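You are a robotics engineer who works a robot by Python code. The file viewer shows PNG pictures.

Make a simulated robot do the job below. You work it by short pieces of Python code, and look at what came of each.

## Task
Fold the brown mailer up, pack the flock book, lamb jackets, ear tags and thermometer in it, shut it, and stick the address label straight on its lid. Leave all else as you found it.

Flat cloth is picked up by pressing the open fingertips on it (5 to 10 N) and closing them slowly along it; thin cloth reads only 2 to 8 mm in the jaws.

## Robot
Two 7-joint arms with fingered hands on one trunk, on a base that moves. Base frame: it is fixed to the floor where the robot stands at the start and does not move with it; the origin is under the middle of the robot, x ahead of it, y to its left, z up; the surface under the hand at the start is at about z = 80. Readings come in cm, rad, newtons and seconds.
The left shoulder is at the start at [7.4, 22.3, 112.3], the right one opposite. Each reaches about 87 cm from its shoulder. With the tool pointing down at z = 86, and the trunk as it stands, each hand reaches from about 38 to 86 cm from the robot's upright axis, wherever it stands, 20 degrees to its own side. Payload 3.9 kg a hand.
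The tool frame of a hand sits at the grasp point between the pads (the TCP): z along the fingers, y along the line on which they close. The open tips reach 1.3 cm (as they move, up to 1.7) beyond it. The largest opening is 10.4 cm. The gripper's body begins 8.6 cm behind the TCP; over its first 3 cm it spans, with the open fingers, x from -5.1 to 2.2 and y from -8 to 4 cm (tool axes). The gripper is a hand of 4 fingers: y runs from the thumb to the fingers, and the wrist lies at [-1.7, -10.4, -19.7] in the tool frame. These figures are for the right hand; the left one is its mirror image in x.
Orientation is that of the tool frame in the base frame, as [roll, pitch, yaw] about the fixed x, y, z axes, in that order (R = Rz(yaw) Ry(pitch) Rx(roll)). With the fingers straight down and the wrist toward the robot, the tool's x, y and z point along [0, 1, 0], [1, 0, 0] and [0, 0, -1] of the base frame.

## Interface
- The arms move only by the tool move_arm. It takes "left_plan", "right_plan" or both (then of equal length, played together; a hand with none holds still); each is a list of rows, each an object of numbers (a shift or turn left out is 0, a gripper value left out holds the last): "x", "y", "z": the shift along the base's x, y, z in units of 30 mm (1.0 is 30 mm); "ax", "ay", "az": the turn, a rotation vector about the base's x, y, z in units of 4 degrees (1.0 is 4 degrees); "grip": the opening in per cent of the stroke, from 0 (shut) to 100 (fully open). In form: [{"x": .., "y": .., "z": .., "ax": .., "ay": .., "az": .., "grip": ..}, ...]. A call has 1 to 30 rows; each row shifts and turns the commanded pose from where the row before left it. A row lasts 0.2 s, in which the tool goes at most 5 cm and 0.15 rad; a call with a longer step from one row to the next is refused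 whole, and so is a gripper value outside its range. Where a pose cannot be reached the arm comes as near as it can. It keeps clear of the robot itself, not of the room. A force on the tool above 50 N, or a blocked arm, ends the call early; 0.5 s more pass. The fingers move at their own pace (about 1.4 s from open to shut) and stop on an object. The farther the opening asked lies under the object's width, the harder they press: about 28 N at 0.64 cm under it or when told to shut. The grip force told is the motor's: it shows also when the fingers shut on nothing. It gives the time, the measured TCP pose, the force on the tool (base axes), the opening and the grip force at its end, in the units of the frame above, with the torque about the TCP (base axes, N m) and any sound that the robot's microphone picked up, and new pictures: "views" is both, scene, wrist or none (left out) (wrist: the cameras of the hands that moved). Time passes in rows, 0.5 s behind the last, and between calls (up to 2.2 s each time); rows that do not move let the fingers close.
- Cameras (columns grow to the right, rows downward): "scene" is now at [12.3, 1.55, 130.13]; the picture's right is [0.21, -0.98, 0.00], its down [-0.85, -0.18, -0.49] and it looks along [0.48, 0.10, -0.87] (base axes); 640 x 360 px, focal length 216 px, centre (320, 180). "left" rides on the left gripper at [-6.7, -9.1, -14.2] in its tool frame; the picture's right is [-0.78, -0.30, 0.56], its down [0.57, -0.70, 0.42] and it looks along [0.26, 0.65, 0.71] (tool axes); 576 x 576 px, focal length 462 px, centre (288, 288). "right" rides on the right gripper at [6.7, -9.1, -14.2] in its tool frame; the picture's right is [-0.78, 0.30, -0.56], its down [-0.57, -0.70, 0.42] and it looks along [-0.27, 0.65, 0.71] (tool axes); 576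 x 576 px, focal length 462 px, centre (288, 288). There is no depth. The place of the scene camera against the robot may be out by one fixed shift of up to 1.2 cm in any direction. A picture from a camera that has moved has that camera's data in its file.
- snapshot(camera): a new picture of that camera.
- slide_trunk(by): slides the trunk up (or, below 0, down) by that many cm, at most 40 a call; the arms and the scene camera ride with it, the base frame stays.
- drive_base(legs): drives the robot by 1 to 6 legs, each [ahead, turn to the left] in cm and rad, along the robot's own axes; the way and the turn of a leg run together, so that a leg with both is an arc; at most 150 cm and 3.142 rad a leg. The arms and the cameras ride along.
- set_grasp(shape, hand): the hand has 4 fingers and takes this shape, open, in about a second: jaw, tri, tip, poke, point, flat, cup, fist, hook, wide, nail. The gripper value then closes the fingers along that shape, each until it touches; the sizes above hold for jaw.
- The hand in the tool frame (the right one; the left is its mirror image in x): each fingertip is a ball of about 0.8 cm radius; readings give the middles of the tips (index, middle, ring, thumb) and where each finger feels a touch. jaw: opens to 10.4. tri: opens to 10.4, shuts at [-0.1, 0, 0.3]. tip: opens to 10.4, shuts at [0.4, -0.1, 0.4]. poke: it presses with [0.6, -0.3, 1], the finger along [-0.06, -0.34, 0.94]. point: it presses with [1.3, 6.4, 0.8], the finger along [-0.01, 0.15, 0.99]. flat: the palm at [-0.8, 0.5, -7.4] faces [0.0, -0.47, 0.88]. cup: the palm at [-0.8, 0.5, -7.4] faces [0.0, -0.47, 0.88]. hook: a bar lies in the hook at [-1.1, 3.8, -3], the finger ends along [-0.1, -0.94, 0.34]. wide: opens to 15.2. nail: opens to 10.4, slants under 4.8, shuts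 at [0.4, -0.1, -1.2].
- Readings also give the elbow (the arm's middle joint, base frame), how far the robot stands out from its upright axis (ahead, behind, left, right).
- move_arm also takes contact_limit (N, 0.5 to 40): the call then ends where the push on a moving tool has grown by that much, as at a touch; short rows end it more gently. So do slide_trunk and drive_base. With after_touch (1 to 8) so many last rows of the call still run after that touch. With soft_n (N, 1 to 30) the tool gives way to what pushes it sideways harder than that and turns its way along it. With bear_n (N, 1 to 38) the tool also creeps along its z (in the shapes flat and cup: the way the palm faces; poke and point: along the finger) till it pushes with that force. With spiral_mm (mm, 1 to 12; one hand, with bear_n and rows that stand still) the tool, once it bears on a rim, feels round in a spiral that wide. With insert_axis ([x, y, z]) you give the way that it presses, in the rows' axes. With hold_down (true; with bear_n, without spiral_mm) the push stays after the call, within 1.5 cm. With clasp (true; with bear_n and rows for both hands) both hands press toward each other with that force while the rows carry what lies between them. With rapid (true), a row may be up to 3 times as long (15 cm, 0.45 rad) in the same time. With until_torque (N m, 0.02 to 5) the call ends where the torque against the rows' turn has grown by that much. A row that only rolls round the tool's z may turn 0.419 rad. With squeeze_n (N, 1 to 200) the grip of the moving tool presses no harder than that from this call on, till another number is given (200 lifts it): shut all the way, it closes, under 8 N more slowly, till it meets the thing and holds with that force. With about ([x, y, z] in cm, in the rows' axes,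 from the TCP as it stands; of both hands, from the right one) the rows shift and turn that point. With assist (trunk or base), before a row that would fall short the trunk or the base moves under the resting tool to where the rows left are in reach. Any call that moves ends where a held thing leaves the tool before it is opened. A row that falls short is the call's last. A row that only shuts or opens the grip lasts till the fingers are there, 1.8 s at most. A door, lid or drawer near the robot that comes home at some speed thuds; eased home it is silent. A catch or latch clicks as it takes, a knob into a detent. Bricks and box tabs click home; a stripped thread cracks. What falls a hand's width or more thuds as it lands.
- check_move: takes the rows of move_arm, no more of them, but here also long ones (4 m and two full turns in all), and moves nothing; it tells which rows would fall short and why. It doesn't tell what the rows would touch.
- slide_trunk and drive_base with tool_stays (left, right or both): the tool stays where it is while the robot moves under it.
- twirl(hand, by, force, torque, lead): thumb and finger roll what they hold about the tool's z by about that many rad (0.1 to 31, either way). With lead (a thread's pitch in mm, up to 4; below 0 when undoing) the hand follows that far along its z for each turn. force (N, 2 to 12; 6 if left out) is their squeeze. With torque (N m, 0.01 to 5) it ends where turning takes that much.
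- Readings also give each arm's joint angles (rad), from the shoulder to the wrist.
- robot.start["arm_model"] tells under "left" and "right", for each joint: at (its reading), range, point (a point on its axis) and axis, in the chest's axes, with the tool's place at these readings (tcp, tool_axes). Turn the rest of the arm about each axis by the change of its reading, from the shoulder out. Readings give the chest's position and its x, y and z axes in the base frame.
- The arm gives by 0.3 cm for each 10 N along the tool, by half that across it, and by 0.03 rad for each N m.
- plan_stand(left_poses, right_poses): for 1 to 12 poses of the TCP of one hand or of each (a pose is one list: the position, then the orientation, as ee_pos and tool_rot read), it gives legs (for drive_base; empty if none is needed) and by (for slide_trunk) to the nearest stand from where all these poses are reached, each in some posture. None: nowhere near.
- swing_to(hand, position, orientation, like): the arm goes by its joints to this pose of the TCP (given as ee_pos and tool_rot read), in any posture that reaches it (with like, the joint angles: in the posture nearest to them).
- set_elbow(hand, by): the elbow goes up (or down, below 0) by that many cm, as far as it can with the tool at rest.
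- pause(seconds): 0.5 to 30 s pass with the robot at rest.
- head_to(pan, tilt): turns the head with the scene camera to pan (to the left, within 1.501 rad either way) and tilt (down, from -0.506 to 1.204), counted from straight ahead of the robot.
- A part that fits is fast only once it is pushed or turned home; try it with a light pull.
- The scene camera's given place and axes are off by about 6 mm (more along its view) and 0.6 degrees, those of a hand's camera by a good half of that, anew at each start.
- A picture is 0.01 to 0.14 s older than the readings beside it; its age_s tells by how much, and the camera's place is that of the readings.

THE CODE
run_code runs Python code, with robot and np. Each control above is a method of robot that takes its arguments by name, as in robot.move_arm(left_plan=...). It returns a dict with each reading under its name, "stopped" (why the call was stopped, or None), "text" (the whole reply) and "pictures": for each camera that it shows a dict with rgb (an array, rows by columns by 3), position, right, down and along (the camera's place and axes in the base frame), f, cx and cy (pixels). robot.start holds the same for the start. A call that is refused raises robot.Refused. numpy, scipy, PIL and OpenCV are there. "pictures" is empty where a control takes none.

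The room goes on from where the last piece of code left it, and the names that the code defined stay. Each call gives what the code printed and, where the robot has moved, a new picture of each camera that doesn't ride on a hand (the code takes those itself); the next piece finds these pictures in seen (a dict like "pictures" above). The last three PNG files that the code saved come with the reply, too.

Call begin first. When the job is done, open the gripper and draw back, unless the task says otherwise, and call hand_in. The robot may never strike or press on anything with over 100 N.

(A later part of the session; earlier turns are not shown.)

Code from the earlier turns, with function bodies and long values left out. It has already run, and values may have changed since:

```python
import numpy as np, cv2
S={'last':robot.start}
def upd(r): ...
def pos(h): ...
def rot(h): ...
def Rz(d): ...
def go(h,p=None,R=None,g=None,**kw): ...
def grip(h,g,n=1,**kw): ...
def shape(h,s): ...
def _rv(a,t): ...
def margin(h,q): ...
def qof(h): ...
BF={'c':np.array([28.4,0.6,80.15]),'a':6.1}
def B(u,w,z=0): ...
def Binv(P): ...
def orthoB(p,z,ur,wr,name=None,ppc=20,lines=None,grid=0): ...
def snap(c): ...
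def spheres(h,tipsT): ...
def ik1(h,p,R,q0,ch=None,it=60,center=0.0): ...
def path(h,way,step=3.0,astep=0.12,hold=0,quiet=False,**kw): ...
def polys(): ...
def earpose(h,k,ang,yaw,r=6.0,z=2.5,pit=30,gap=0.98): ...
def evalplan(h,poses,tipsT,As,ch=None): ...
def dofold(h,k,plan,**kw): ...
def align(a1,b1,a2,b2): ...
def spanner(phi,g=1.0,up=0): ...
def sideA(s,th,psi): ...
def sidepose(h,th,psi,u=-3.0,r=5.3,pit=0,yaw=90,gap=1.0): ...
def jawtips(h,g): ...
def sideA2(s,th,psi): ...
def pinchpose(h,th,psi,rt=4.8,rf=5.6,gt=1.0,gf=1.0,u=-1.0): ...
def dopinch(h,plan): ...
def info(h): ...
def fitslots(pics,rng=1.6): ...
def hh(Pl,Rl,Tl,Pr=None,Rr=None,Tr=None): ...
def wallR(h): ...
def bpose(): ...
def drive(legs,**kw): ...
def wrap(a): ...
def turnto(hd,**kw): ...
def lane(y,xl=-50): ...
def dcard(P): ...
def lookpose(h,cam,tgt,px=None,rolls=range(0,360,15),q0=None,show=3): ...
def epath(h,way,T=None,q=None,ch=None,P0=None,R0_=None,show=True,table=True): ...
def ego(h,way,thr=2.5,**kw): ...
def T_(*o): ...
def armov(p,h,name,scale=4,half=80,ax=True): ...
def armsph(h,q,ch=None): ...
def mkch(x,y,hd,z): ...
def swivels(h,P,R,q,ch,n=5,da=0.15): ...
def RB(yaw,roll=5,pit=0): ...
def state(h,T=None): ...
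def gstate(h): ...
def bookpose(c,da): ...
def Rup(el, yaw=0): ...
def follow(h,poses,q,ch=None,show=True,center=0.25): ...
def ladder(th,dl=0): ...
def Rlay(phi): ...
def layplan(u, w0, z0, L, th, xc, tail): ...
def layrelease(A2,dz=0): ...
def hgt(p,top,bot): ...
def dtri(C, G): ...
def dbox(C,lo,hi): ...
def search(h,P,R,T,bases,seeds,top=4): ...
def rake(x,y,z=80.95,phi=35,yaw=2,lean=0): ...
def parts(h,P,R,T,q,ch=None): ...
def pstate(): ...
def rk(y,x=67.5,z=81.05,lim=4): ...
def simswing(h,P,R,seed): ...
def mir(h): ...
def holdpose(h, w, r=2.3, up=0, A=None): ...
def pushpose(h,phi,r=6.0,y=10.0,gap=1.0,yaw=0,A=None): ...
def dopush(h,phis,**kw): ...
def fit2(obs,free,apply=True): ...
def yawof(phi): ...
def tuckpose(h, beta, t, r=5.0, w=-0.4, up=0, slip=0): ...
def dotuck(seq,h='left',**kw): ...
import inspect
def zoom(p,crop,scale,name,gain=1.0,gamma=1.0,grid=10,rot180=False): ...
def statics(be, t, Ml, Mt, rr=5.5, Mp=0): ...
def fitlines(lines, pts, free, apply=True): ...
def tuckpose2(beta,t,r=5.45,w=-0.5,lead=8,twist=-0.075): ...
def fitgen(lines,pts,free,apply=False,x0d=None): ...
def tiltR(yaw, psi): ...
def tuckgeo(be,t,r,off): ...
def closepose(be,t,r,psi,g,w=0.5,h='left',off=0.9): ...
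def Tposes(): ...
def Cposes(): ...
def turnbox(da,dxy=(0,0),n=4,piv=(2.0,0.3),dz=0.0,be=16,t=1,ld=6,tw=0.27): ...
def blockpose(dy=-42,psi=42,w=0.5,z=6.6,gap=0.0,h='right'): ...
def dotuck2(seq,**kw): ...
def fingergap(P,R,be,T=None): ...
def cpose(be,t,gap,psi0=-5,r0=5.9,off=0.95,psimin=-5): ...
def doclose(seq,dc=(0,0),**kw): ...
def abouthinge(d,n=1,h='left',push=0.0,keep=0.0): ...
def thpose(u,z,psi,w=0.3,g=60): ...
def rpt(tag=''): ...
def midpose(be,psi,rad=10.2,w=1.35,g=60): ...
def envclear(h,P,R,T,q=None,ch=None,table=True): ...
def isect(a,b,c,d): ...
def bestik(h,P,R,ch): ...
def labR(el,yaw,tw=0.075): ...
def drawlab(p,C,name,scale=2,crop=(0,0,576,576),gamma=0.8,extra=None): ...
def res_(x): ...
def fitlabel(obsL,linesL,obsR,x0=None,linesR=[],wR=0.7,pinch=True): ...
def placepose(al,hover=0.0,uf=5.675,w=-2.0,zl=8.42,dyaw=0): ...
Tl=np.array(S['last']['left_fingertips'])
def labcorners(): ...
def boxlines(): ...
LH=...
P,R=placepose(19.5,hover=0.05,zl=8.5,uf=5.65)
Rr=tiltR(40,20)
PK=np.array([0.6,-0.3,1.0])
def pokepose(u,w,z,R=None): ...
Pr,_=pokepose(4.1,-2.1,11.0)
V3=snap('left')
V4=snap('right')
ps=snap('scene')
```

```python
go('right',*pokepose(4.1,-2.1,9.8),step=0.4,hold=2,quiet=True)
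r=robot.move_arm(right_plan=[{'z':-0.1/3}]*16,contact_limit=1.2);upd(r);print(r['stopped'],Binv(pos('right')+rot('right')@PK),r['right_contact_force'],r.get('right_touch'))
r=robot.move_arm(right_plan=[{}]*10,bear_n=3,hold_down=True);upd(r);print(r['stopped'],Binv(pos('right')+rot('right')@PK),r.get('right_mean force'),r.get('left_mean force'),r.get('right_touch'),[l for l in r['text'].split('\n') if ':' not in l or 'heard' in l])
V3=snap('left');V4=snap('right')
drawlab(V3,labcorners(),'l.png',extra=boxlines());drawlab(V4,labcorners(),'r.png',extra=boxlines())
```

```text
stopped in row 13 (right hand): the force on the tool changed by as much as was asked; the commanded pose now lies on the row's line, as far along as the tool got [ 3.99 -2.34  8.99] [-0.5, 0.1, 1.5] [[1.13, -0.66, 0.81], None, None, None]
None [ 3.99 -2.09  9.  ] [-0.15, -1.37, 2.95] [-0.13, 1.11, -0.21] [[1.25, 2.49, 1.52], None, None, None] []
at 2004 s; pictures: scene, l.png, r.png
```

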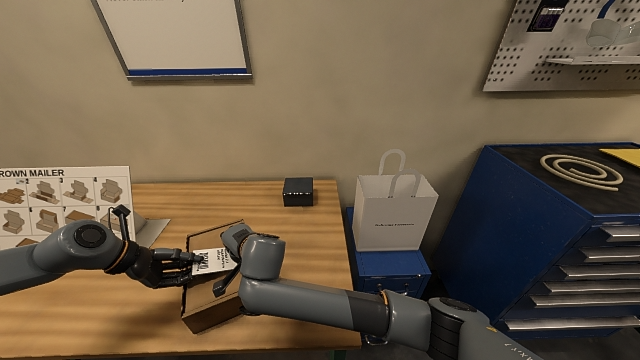

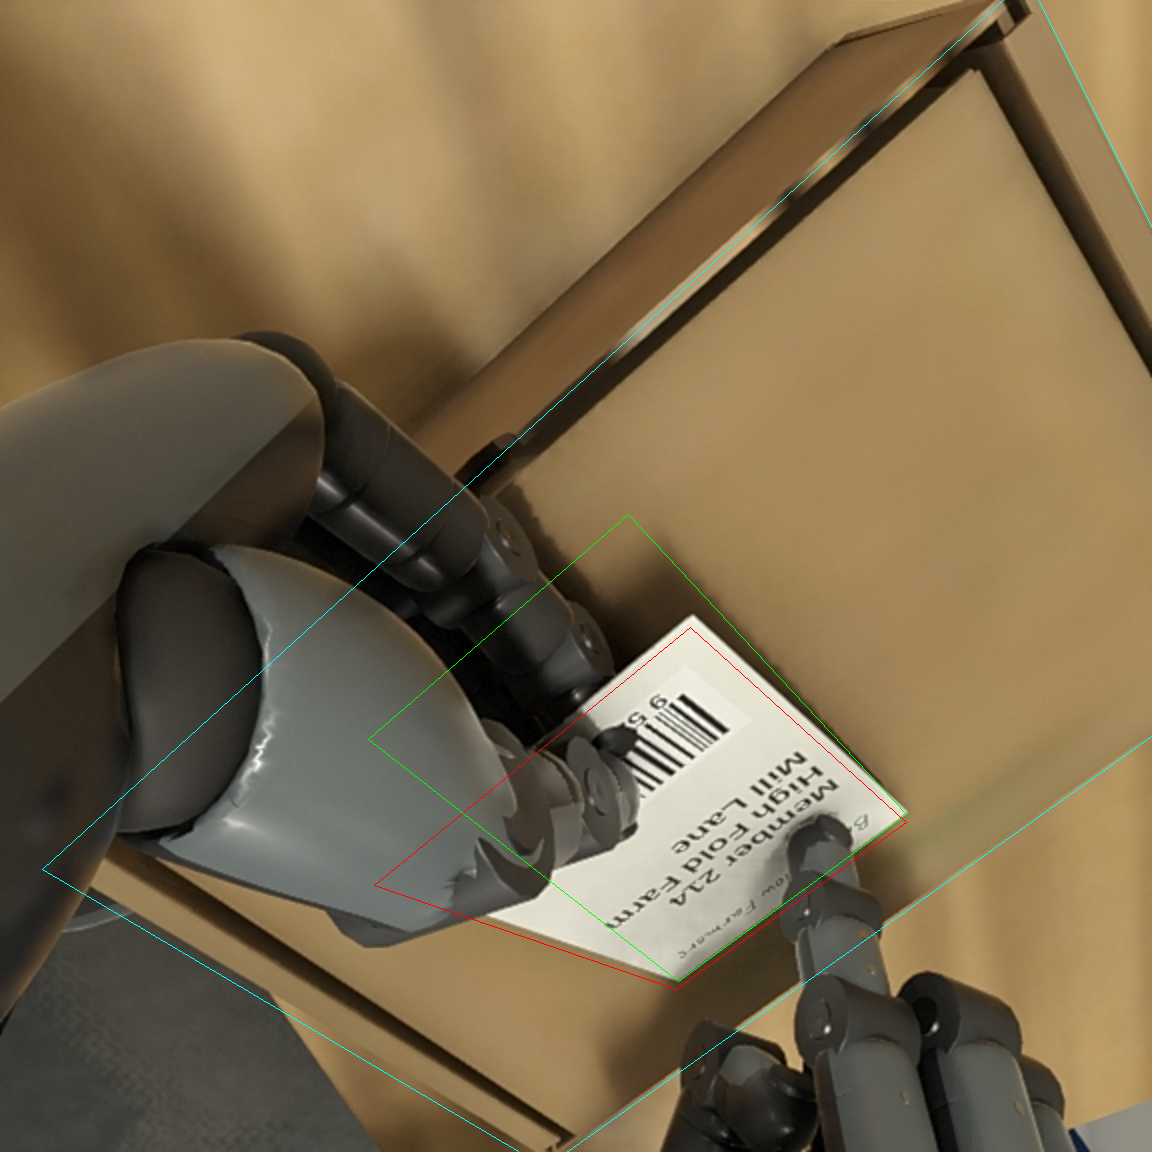

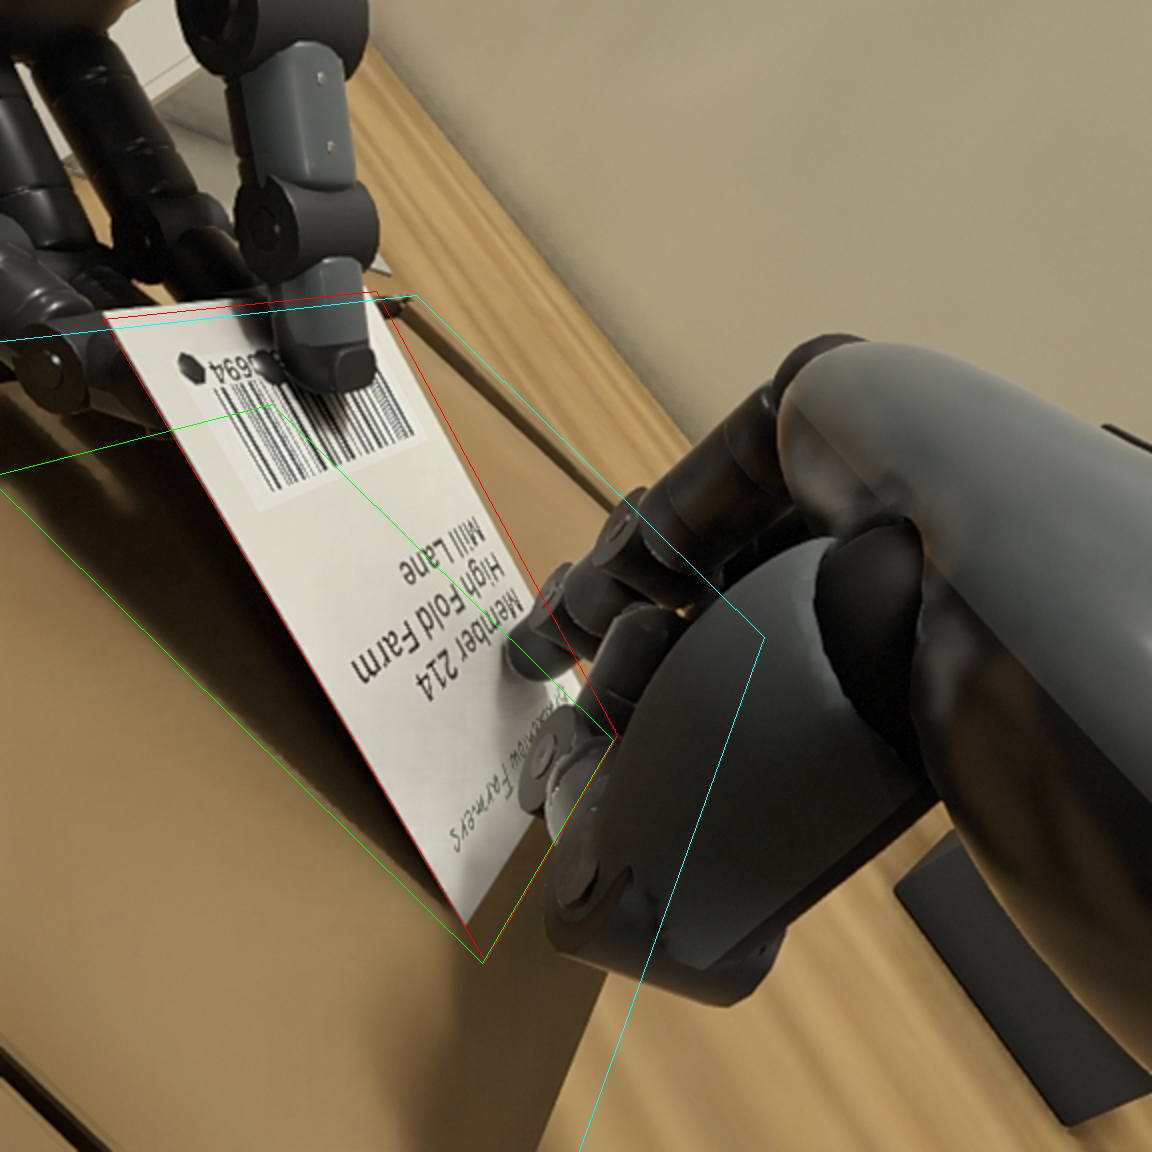

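```python
r=S['last'];print(r['text'])
print(Binv(pos('right')+rot('right')@np.array(r['right_touch'][0])))
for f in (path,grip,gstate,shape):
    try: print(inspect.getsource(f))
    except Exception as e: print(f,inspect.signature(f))
print(gstate('right'),gstate('left'))
```

```text
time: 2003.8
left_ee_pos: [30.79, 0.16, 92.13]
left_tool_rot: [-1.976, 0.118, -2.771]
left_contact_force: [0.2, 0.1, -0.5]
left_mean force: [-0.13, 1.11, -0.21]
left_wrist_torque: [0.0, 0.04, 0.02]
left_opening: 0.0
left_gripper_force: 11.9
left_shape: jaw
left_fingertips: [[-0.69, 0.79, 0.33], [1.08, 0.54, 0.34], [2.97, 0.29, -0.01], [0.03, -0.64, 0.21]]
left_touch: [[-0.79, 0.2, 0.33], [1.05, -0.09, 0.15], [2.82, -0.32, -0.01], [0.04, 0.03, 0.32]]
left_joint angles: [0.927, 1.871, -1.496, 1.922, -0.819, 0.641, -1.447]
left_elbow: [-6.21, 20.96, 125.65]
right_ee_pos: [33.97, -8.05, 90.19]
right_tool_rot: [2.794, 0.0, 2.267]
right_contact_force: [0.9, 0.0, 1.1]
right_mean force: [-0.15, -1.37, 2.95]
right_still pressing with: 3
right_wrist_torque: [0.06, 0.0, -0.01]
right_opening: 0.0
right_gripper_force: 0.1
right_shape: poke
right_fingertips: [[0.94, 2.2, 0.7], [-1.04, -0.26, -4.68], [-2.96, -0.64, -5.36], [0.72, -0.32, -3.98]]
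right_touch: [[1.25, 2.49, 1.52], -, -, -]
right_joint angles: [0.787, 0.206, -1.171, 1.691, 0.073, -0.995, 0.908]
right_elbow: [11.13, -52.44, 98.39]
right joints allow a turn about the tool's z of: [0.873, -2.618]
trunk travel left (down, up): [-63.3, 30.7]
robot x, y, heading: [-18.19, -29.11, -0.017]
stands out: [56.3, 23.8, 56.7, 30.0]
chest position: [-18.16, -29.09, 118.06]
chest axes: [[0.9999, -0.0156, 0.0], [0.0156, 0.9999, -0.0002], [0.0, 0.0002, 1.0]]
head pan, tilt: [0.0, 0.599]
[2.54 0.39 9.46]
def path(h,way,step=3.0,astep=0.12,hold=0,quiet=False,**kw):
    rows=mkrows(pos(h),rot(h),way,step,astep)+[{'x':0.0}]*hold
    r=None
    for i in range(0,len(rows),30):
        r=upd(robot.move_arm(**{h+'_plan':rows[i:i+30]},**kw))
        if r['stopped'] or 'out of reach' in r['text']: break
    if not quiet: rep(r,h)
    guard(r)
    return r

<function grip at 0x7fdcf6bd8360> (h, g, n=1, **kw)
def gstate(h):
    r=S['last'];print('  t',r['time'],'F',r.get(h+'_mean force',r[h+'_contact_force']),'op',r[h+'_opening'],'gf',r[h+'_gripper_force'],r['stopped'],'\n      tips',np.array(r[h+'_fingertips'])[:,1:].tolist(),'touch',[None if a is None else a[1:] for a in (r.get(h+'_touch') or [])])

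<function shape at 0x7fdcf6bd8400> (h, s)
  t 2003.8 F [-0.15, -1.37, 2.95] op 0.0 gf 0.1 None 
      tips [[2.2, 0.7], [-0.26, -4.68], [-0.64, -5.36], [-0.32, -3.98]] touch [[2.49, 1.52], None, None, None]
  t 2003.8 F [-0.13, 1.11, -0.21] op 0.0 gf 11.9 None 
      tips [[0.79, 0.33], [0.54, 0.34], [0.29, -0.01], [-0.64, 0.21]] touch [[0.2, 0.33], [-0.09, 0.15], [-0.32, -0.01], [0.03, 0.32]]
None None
at 2004 s; pictures: none, as the robot has not moved
```

```python
go('right',pos('right')+[0,0,2.0],step=0.5,hold=5);print(S['last']['right_fingertips'],S['last'].get('left_mean force'))
r=robot.move_arm(right_plan=[{}]*8);upd(r);print(r['right_fingertips'],r['right_opening'])
r=robot.move_arm(right_plan=[{'x':0.0}]*8);upd(r);print(r['right_fingertips'],r['right_opening'])
V3=snap('left');drawlab(V3,labcorners(),'l.png',extra=boxlines())
```

```text
R p [33.93 -8.23 92.2 ] rpy [160.1   0.1 129.8] F [-0.01, -0.27, -0.06] op 0.0 gf 0.2 mg 0.61  
[[0.65, 0.04, 0.31], [-1.04, -0.26, -4.68], [-2.96, -0.64, -5.36], [0.72, -0.32, -3.98]] [0.07, 0.03, 0.21]
[[0.65, 0.04, 0.31], [-1.04, -0.26, -4.68], [-2.96, -0.64, -5.36], [0.72, -0.32, -3.98]] 0.0
[[0.65, 0.04, 0.31], [-1.04, -0.26, -4.68], [-2.96, -0.64, -5.36], [0.72, -0.32, -3.98]] 0.0
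at 2009 s; pictures: scene, l.png
```

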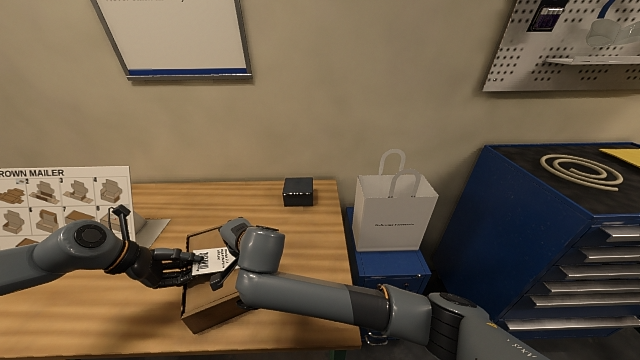

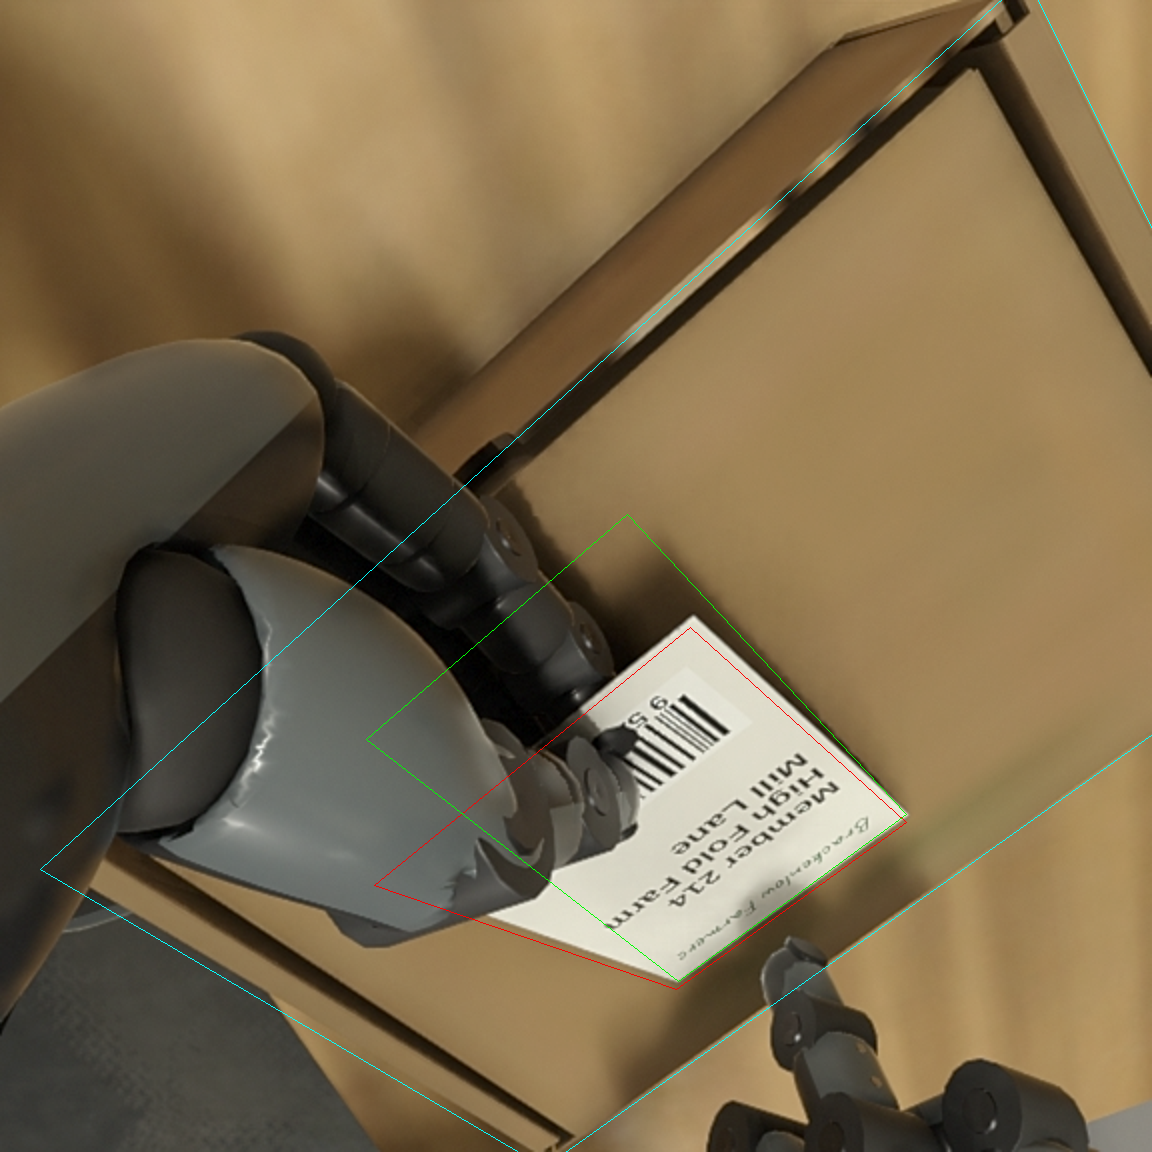

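```python
go('right',*pokepose(4.1,-2.1,9.8),step=0.4,hold=2,quiet=True)
r=robot.move_arm(right_plan=[{'z':-0.1/3}]*14,contact_limit=1.2);upd(r);print(r['stopped'],Binv(pos('right')+rot('right')@PK),r['right_contact_force'],r.get('right_touch'),r['right_fingertips'][0])
r=robot.move_arm(right_plan=[{'x':0.0}]*10,bear_n=3,hold_down=True);upd(r);print(r['stopped'],Binv(pos('right')+rot('right')@PK),np.array(r.get('right_mean force'))@Rz(BF['a']),np.array(r.get('left_mean force'))@Rz(BF['a']),r.get('right_touch'),r['right_fingertips'][0])
V3=snap('left');V4=snap('right')
drawlab(V3,labcorners(),'l.png',extra=boxlines());drawlab(V4,labcorners(),'r.png',extra=boxlines())
```

```text
stopped in row 8 (right hand): the force on the tool changed by as much as was asked; the commanded pose now lies on the row's line, as far along as the tool got [ 3.99 -2.05  9.12] [-0.6, -0.4, 1.4] [[1.07, -0.04, 1.1], None, None, None] [0.66, -0.07, 0.31]
None [ 4.1  -2.16  9.09] [ 0.73 -0.37  2.35] [-0.54  0.17 -0.43] [[1.18, 0.29, 1.15], None, None, None] [0.66, -0.01, 0.3]
at 2015 s; pictures: scene, l.png, r.png
```

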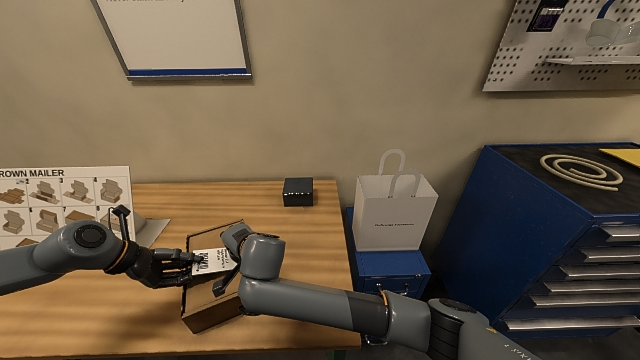

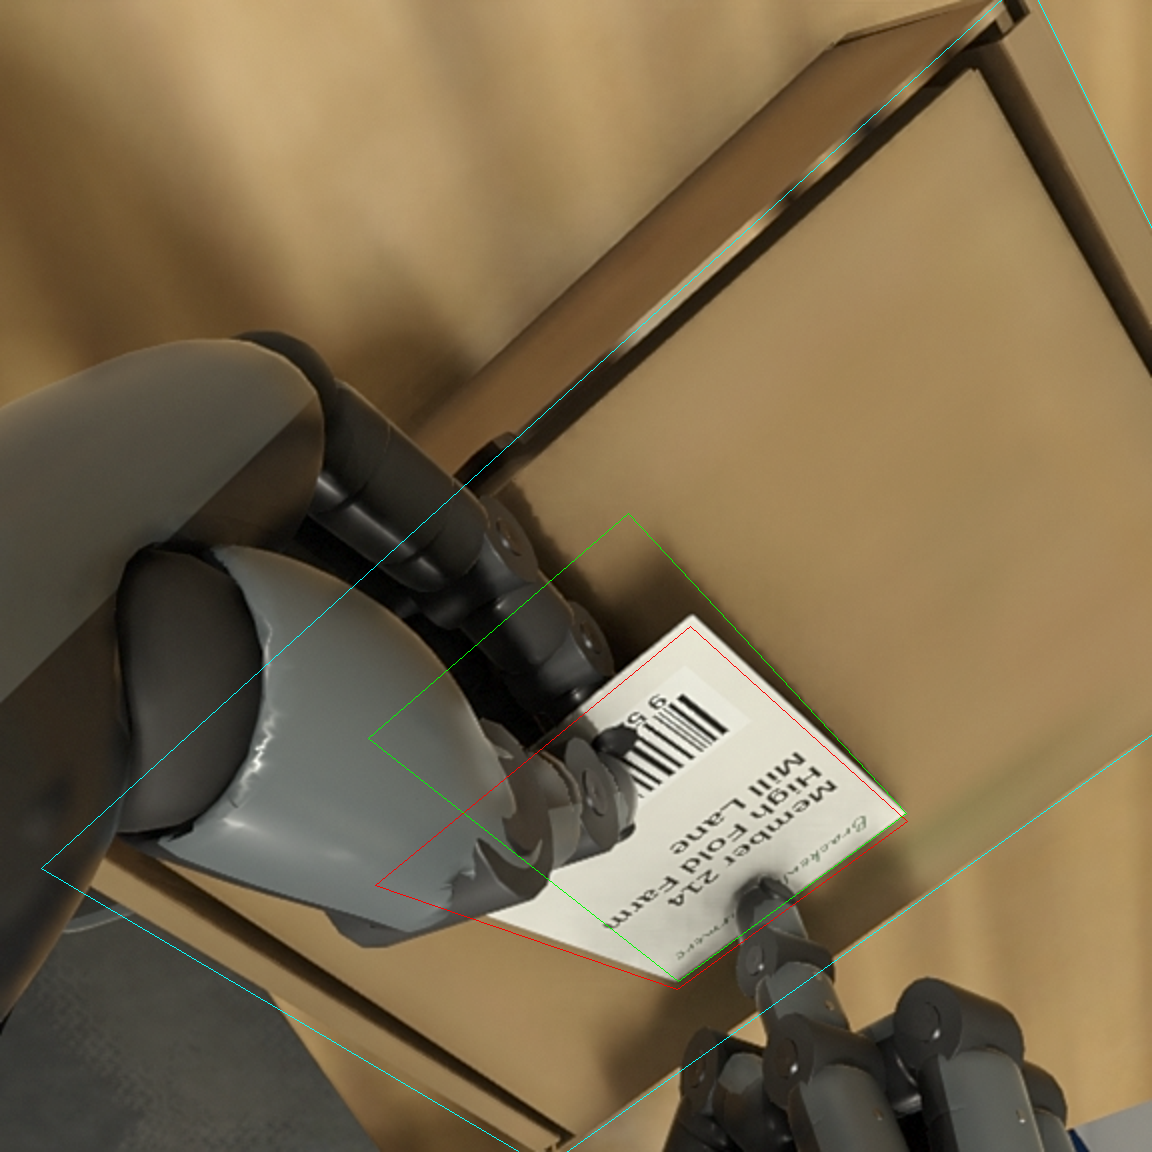

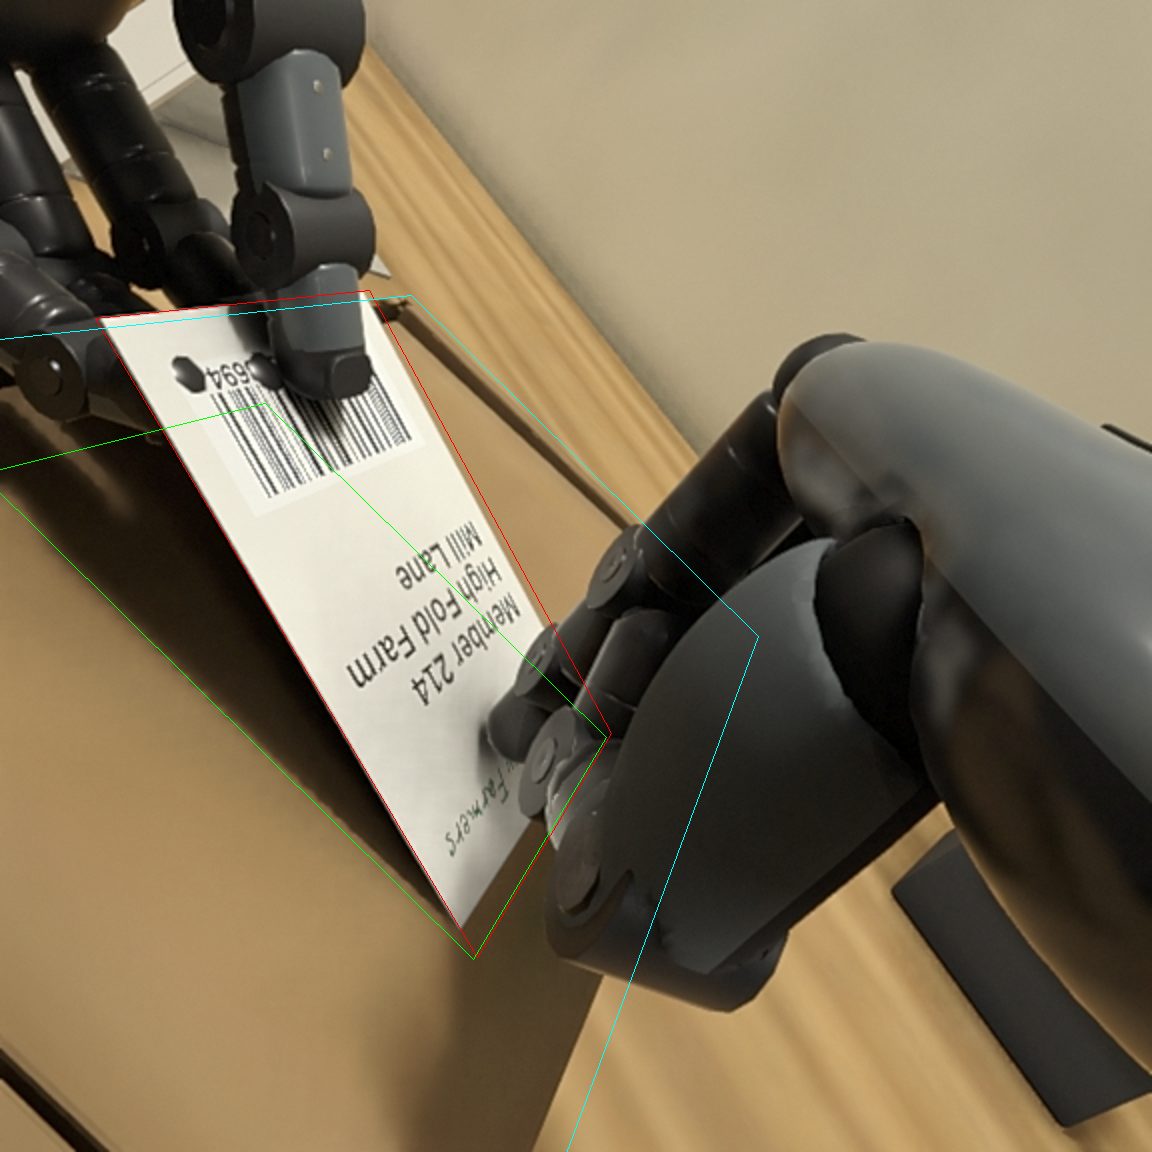

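```python
Rh0=rot('left');M0=Binv(pos('left')+Rh0@np.array(S['last']['left_fingertips'][1]));print(M0)
def relpose(u,z,dl,g,roll=0):
    R=_rv(Rz(BF['a'])[:,1],np.radians(dl))@Rh0@_rv(np.array([0,0,1.]),np.radians(roll));return B(u,M0[1],z)-R@jawtips('left',g)[1],R
REL=[(M0[0],M0[2]-0.05,0,8,0),(M0[0],M0[2]-0.1,2,20,-2),(-4.5,10.9,8,25,-4),(-4.7,10.4,15,25,-5),(-4.9,9.95,22,25,-5),(-5.8,9.9,22,25,-5),(-6.6,9.9,22,25,-5),(-8,10.2,22,25,-5),(-12,13,22,25,-5)]
q=qof('left');Tr=S['last']['right_fingertips']
for u,z,dl,g,ro in REL:
    P,R=relpose(u,z,dl,g,ro);T=jawtips('left',g);q,e=ik1('left',P,R,q);o=[]
    for n,c,r_ in spheres('left',T):
        b=Binv(P+R@c);d=float(dbox(b[None],[-8.7,-13.3,0],[8.5,13.3,8.3])[0]-r_)
        if d<0.9: o.append('%s %.1f'%(n,d))
    print((round(u,1),round(z,1),dl,g),'%.2f'%margin('left',q),q,hh(P,R,T),o,'th',Binv(P+R@T[3]))
```

```text
[-4.28 -2.74 11.34]
(np.float64(-4.3), np.float64(11.3), 0, 8) 0.58 [ 0.93  1.89 -1.49  1.94 -0.83  0.65 -1.43] (4.7, 'thT', 'idxP') ['ringD 0.7', 'ringP 0.6'] th [-3.36 -1.95 13.78]
(np.float64(-4.3), np.float64(11.2), 2, 20) 0.59 [ 0.96  1.88 -1.47  1.93 -0.9   0.71 -1.32] (4.1, 'thT', 'idxP') [] th [-2.78 -1.97 14.8 ]
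(-4.5, 10.9, 8, 25) 0.60 [ 1.01  1.84 -1.44  1.91 -1.06  0.82 -1.12] (3.7, 'thT', 'idxP') [] th [-2.4  -1.86 14.7 ]
(-4.7, 10.4, 15, 25) 0.62 [ 1.07  1.78 -1.42  1.9  -1.23  0.95 -0.94] (3.5, 'thT', 'idxP') ['midD 0.9', 'ringD 0.8'] th [-2.17 -1.79 13.91]
(-4.9, 9.9, 22, 25) 0.62 [ 1.11  1.72 -1.41  1.89 -1.36  1.07 -0.81] (3.4, 'thT', 'idxP') ['idxD 0.8', 'midT 0.8', 'midD 0.7', 'ringD 0.7'] th [-1.96 -1.79 13.12]
(-5.8, 9.9, 22, 25) 0.62 [ 1.1   1.75 -1.41  1.89 -1.35  1.06 -0.83] (4.3, 'thT', 'idxP') ['idxT 0.9', 'idxD 0.8', 'midT 0.8', 'midD 0.7', 'ringD 0.7'] th [-2.86 -1.79 13.07]
(-6.6, 9.9, 22, 25) 0.62 [ 1.1   1.77 -1.41  1.89 -1.34  1.05 -0.86] (5.0, 'thT', 'idxP') ['idxT 0.9', 'idxD 0.8', 'midT 0.8', 'midD 0.7', 'ringD 0.8'] th [-3.66 -1.79 13.07]
(-8, 10.2, 22, 25) 0.62 [ 1.09  1.81 -1.42  1.9  -1.32  1.05 -0.9 ] (6.4, 'thT', 'idxP') [] th [-5.06 -1.79 13.37]
(-12, 13, 22, 25) 0.61 [ 1.09  1.94 -1.41  1.9  -1.23  1.08 -1.04] (10.4, 'thT', 'idxK') [] th [-9.06 -1.79 16.17]
at 2015 s; pictures: none, as the robot has not moved
```

```python
def rep2(tag):
    r=S['last'];Rb=Rz(BF['a'])
    print(tag,'mid',Binv(pos('left')+rot('left')@np.array(r['left_fingertips'][1])),'FL',np.round(np.array(r['left_mean force'])@Rb,1),'FR',np.round(np.array(r['right_mean force'])@Rb,1),'Rtip',Binv(pos('right')+rot('right')@PK),r.get('right_still pressing with'),[x is not None for x in (r.get('left_touch') or [])],r['left_opening'],[l for l in r['text'].split('\n') if 'heard' in l])
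for u,z,dl,g,ro in REL[:5]:
    P,R=relpose(u,z,dl,g,ro);go('left',P,R,g=g,step=0.3,astep=0.04,hold=4,quiet=True);rep2((round(u,1),round(z,1),dl,g))
V3=snap('left');V4=snap('right')
drawlab(V3,boxlines()[1][0],'l.png',extra=boxlines());drawlab(V4,boxlines()[1][0],'r.png',extra=boxlines())
```

```text
(np.float64(-4.3), np.float64(11.3), 0, 8) mid [-4.14 -2.62 11.5 ] FL [-0.4  0.2 -0.9] FR [ 0.9 -0.7  3.7] Rtip [ 4.04 -2.1   9.29] 3 [True, False, False, False] 0.75 []
(np.float64(-4.3), np.float64(11.2), 2, 20) mid [-4.37 -2.81 11.32] FL [-0.3  0.1 -0.2] FR [0.4 0.2 2.2] Rtip [ 4.08 -2.08  9.  ] 3 [True, False, False, False] 2.15 []
(-4.5, 10.9, 8, 25) mid [-4.42 -2.85 10.82] FL [-0.   0.1 -0.5] FR [ 0.9 -0.5  2.2] Rtip [ 4.11 -2.08  8.98] 3 [True, False, False, False] 2.59 []
(-4.7, 10.4, 15, 25) mid [-4.59 -2.74 10.42] FL [-0.4 -0.3 -0.4] FR [ 0.4 -0.2  2.5] Rtip [ 4.1  -2.03  8.85] 3 [True, False, False, False] 2.66 []
(-4.9, 9.9, 22, 25) mid [-4.93 -2.75  9.85] FL [-0.2  0.4 -0.9] FR [ 0.4 -0.8  2.6] Rtip [ 4.05 -2.16  8.63] 3 [] 2.72 []
at 2024 s; pictures: scene, l.png, r.png
```

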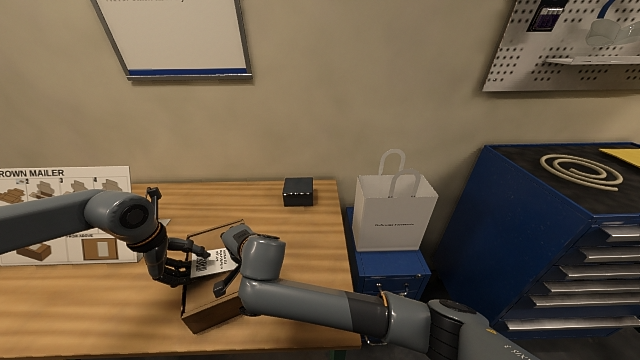

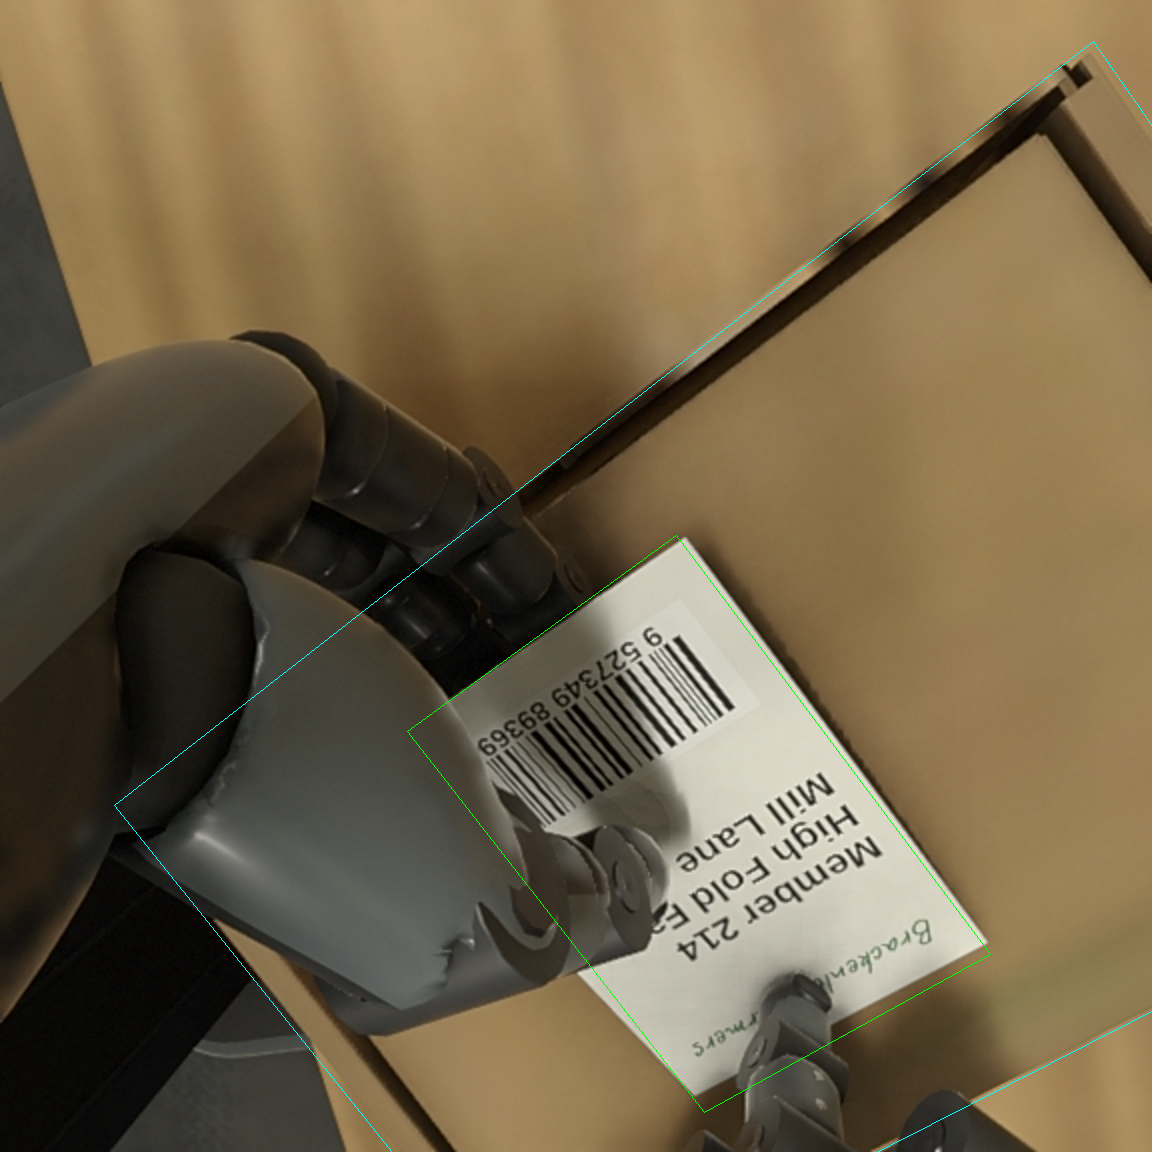

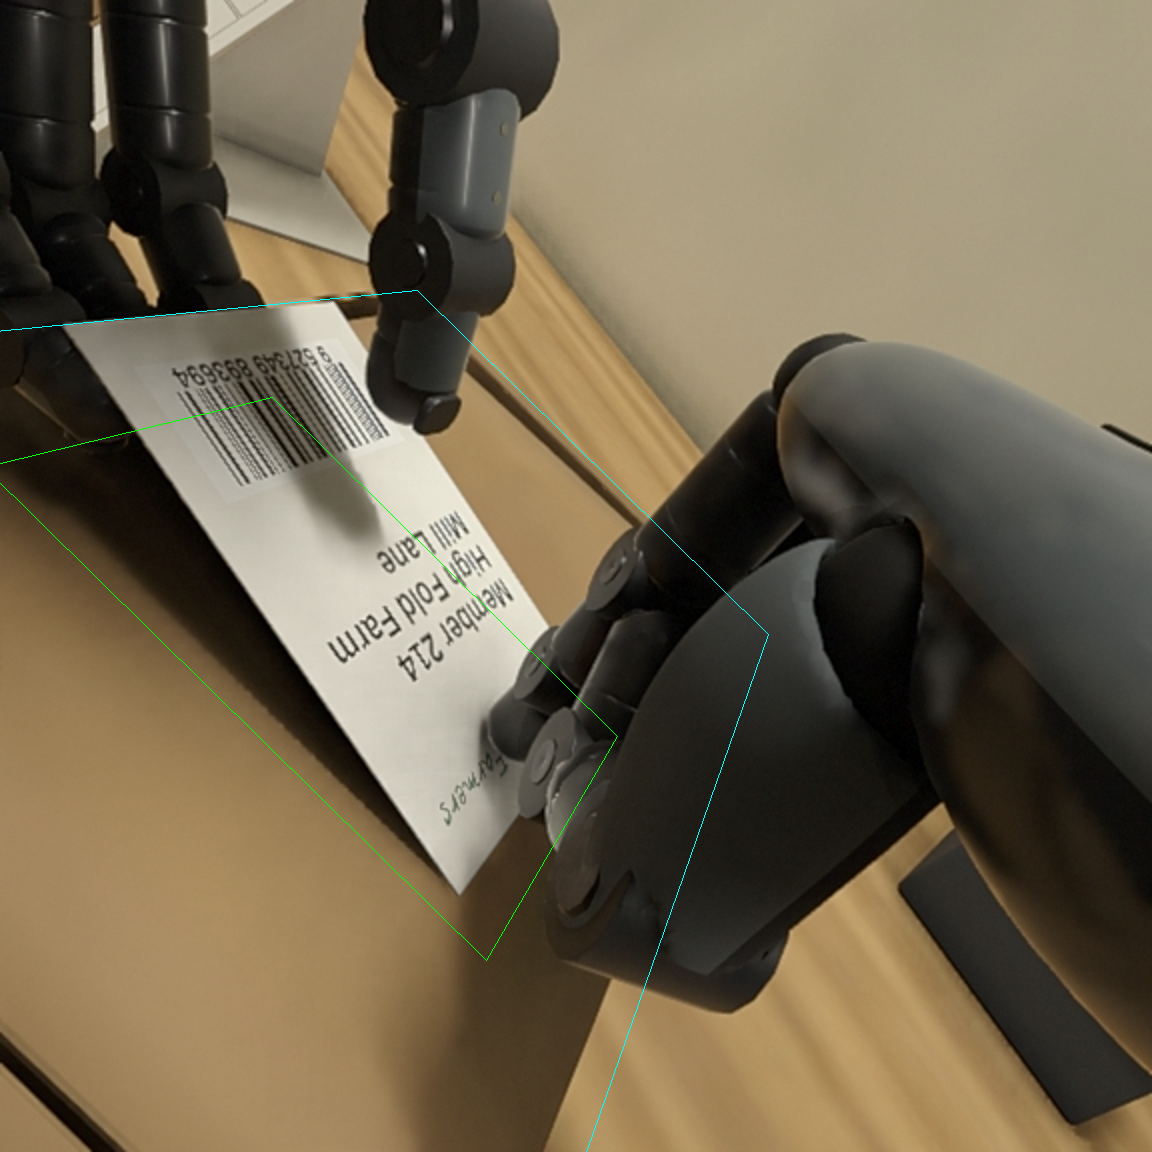

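```python
for u,z in [(-5.7,9.75),(-6.3,9.7),(-6.8,9.7),(-7.3,9.7),(-8.0,9.9)]:
    P,R=relpose(u,z,22,25,-5);go('left',P,R,step=0.15,astep=0.04,hold=5,quiet=True);rep2((u,z))
V3=snap('left');V4=snap('right')
drawlab(V3,boxlines()[1][0],'l.png',extra=boxlines());drawlab(V4,boxlines()[1][0],'r.png',extra=boxlines())
```

```text
(-5.7, 9.75) mid [-5.6  -2.84  9.64] FL [ 0.  -0.  -0.1] FR [ 0.4 -0.3  2.1] Rtip [ 4.06 -2.18  8.58] 3 [] 2.72 []
(-6.3, 9.7) mid [-6.32 -2.71  9.81] FL [-0.3  0.1 -0.2] FR [ 0.  -0.4  2.7] Rtip [ 4.01 -2.18  8.59] 3 [] 2.72 []
(-6.8, 9.7) mid [-6.66 -2.82  9.66] FL [-0.2 -0.2 -0.3] FR [ 0.5 -0.1  2.7] Rtip [ 4.12 -2.18  8.59] 3 [False, True, False, False] 2.74 []
(-7.3, 9.7) mid [-7.16 -2.72  9.58] FL [ 0.   0.1 -0.3] FR [-0.1  0.5  1.2] Rtip [ 4.02 -2.08  8.25] 3 [] 2.73 []
(-8.0, 9.9) mid [-8.29 -2.77  9.74] FL [ 0.2 -0.1  0.2] FR [-0.2  0.8  3.6] Rtip [ 4.02 -2.02  8.37] 3 [] 2.73 []
at 2035 s; pictures: scene, l.png, r.png
```

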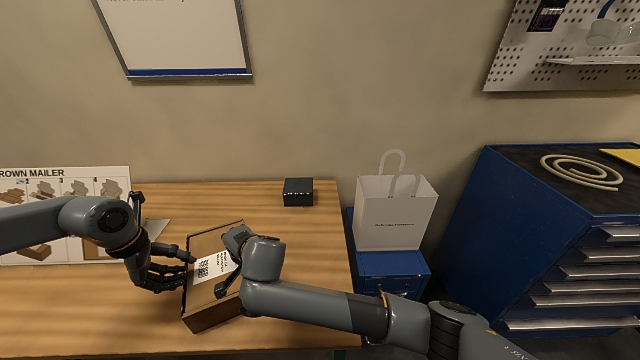

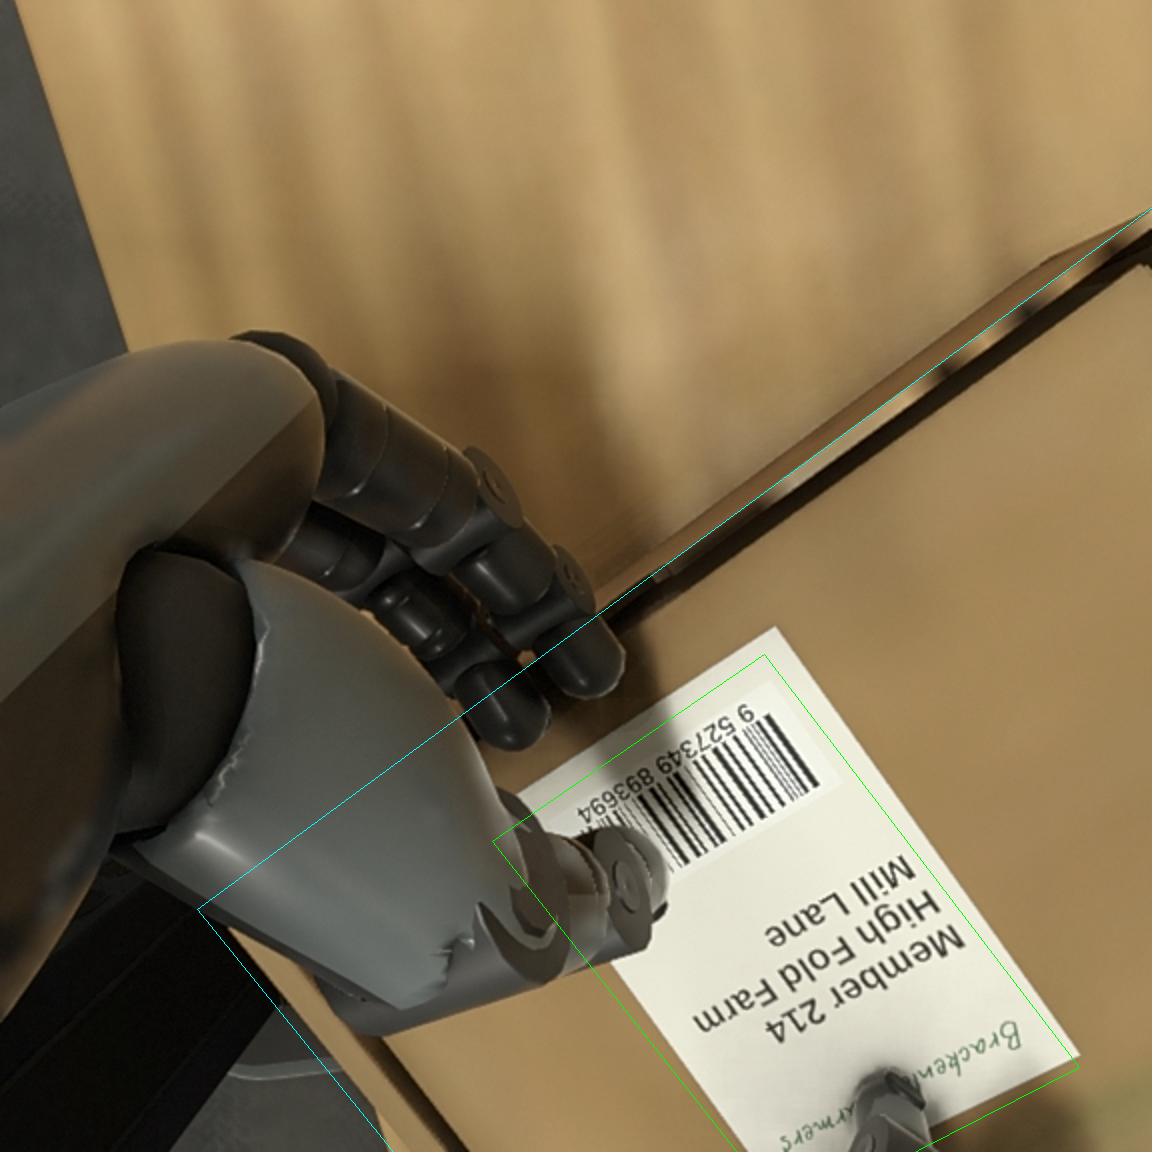

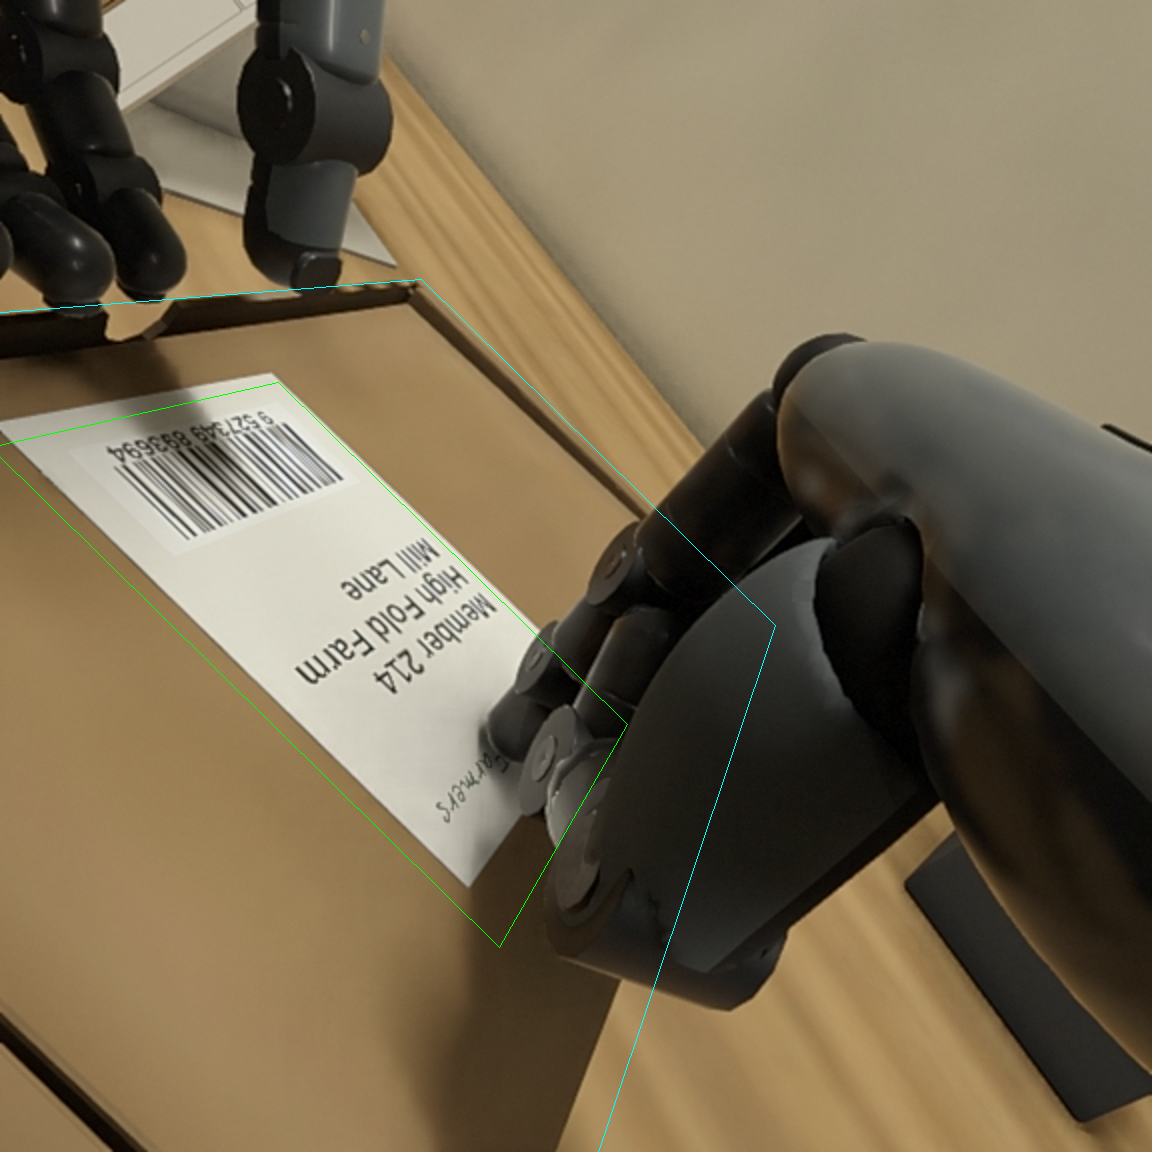

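```python
P,R=relpose(-11,17,22,25,-5);go('left',P,R,step=1.5,hold=1,quiet=True)
go('right',pos('right')+[0,0,3],step=0.6,hold=1,quiet=True)
go('right',pos('right')+[-3,-10,8],step=2,hold=3,quiet=True)
V3=snap('left');V4=snap('right')
orthoB(V3,8.35,(-11,11),(-15,15),'l.png',ppc=38,grid=2)
orthoB(V4,8.35,(-11,11),(-15,15),'r.png',ppc=38,grid=2)
```

```text
at 2040 s; pictures: scene, l.png, r.png
```

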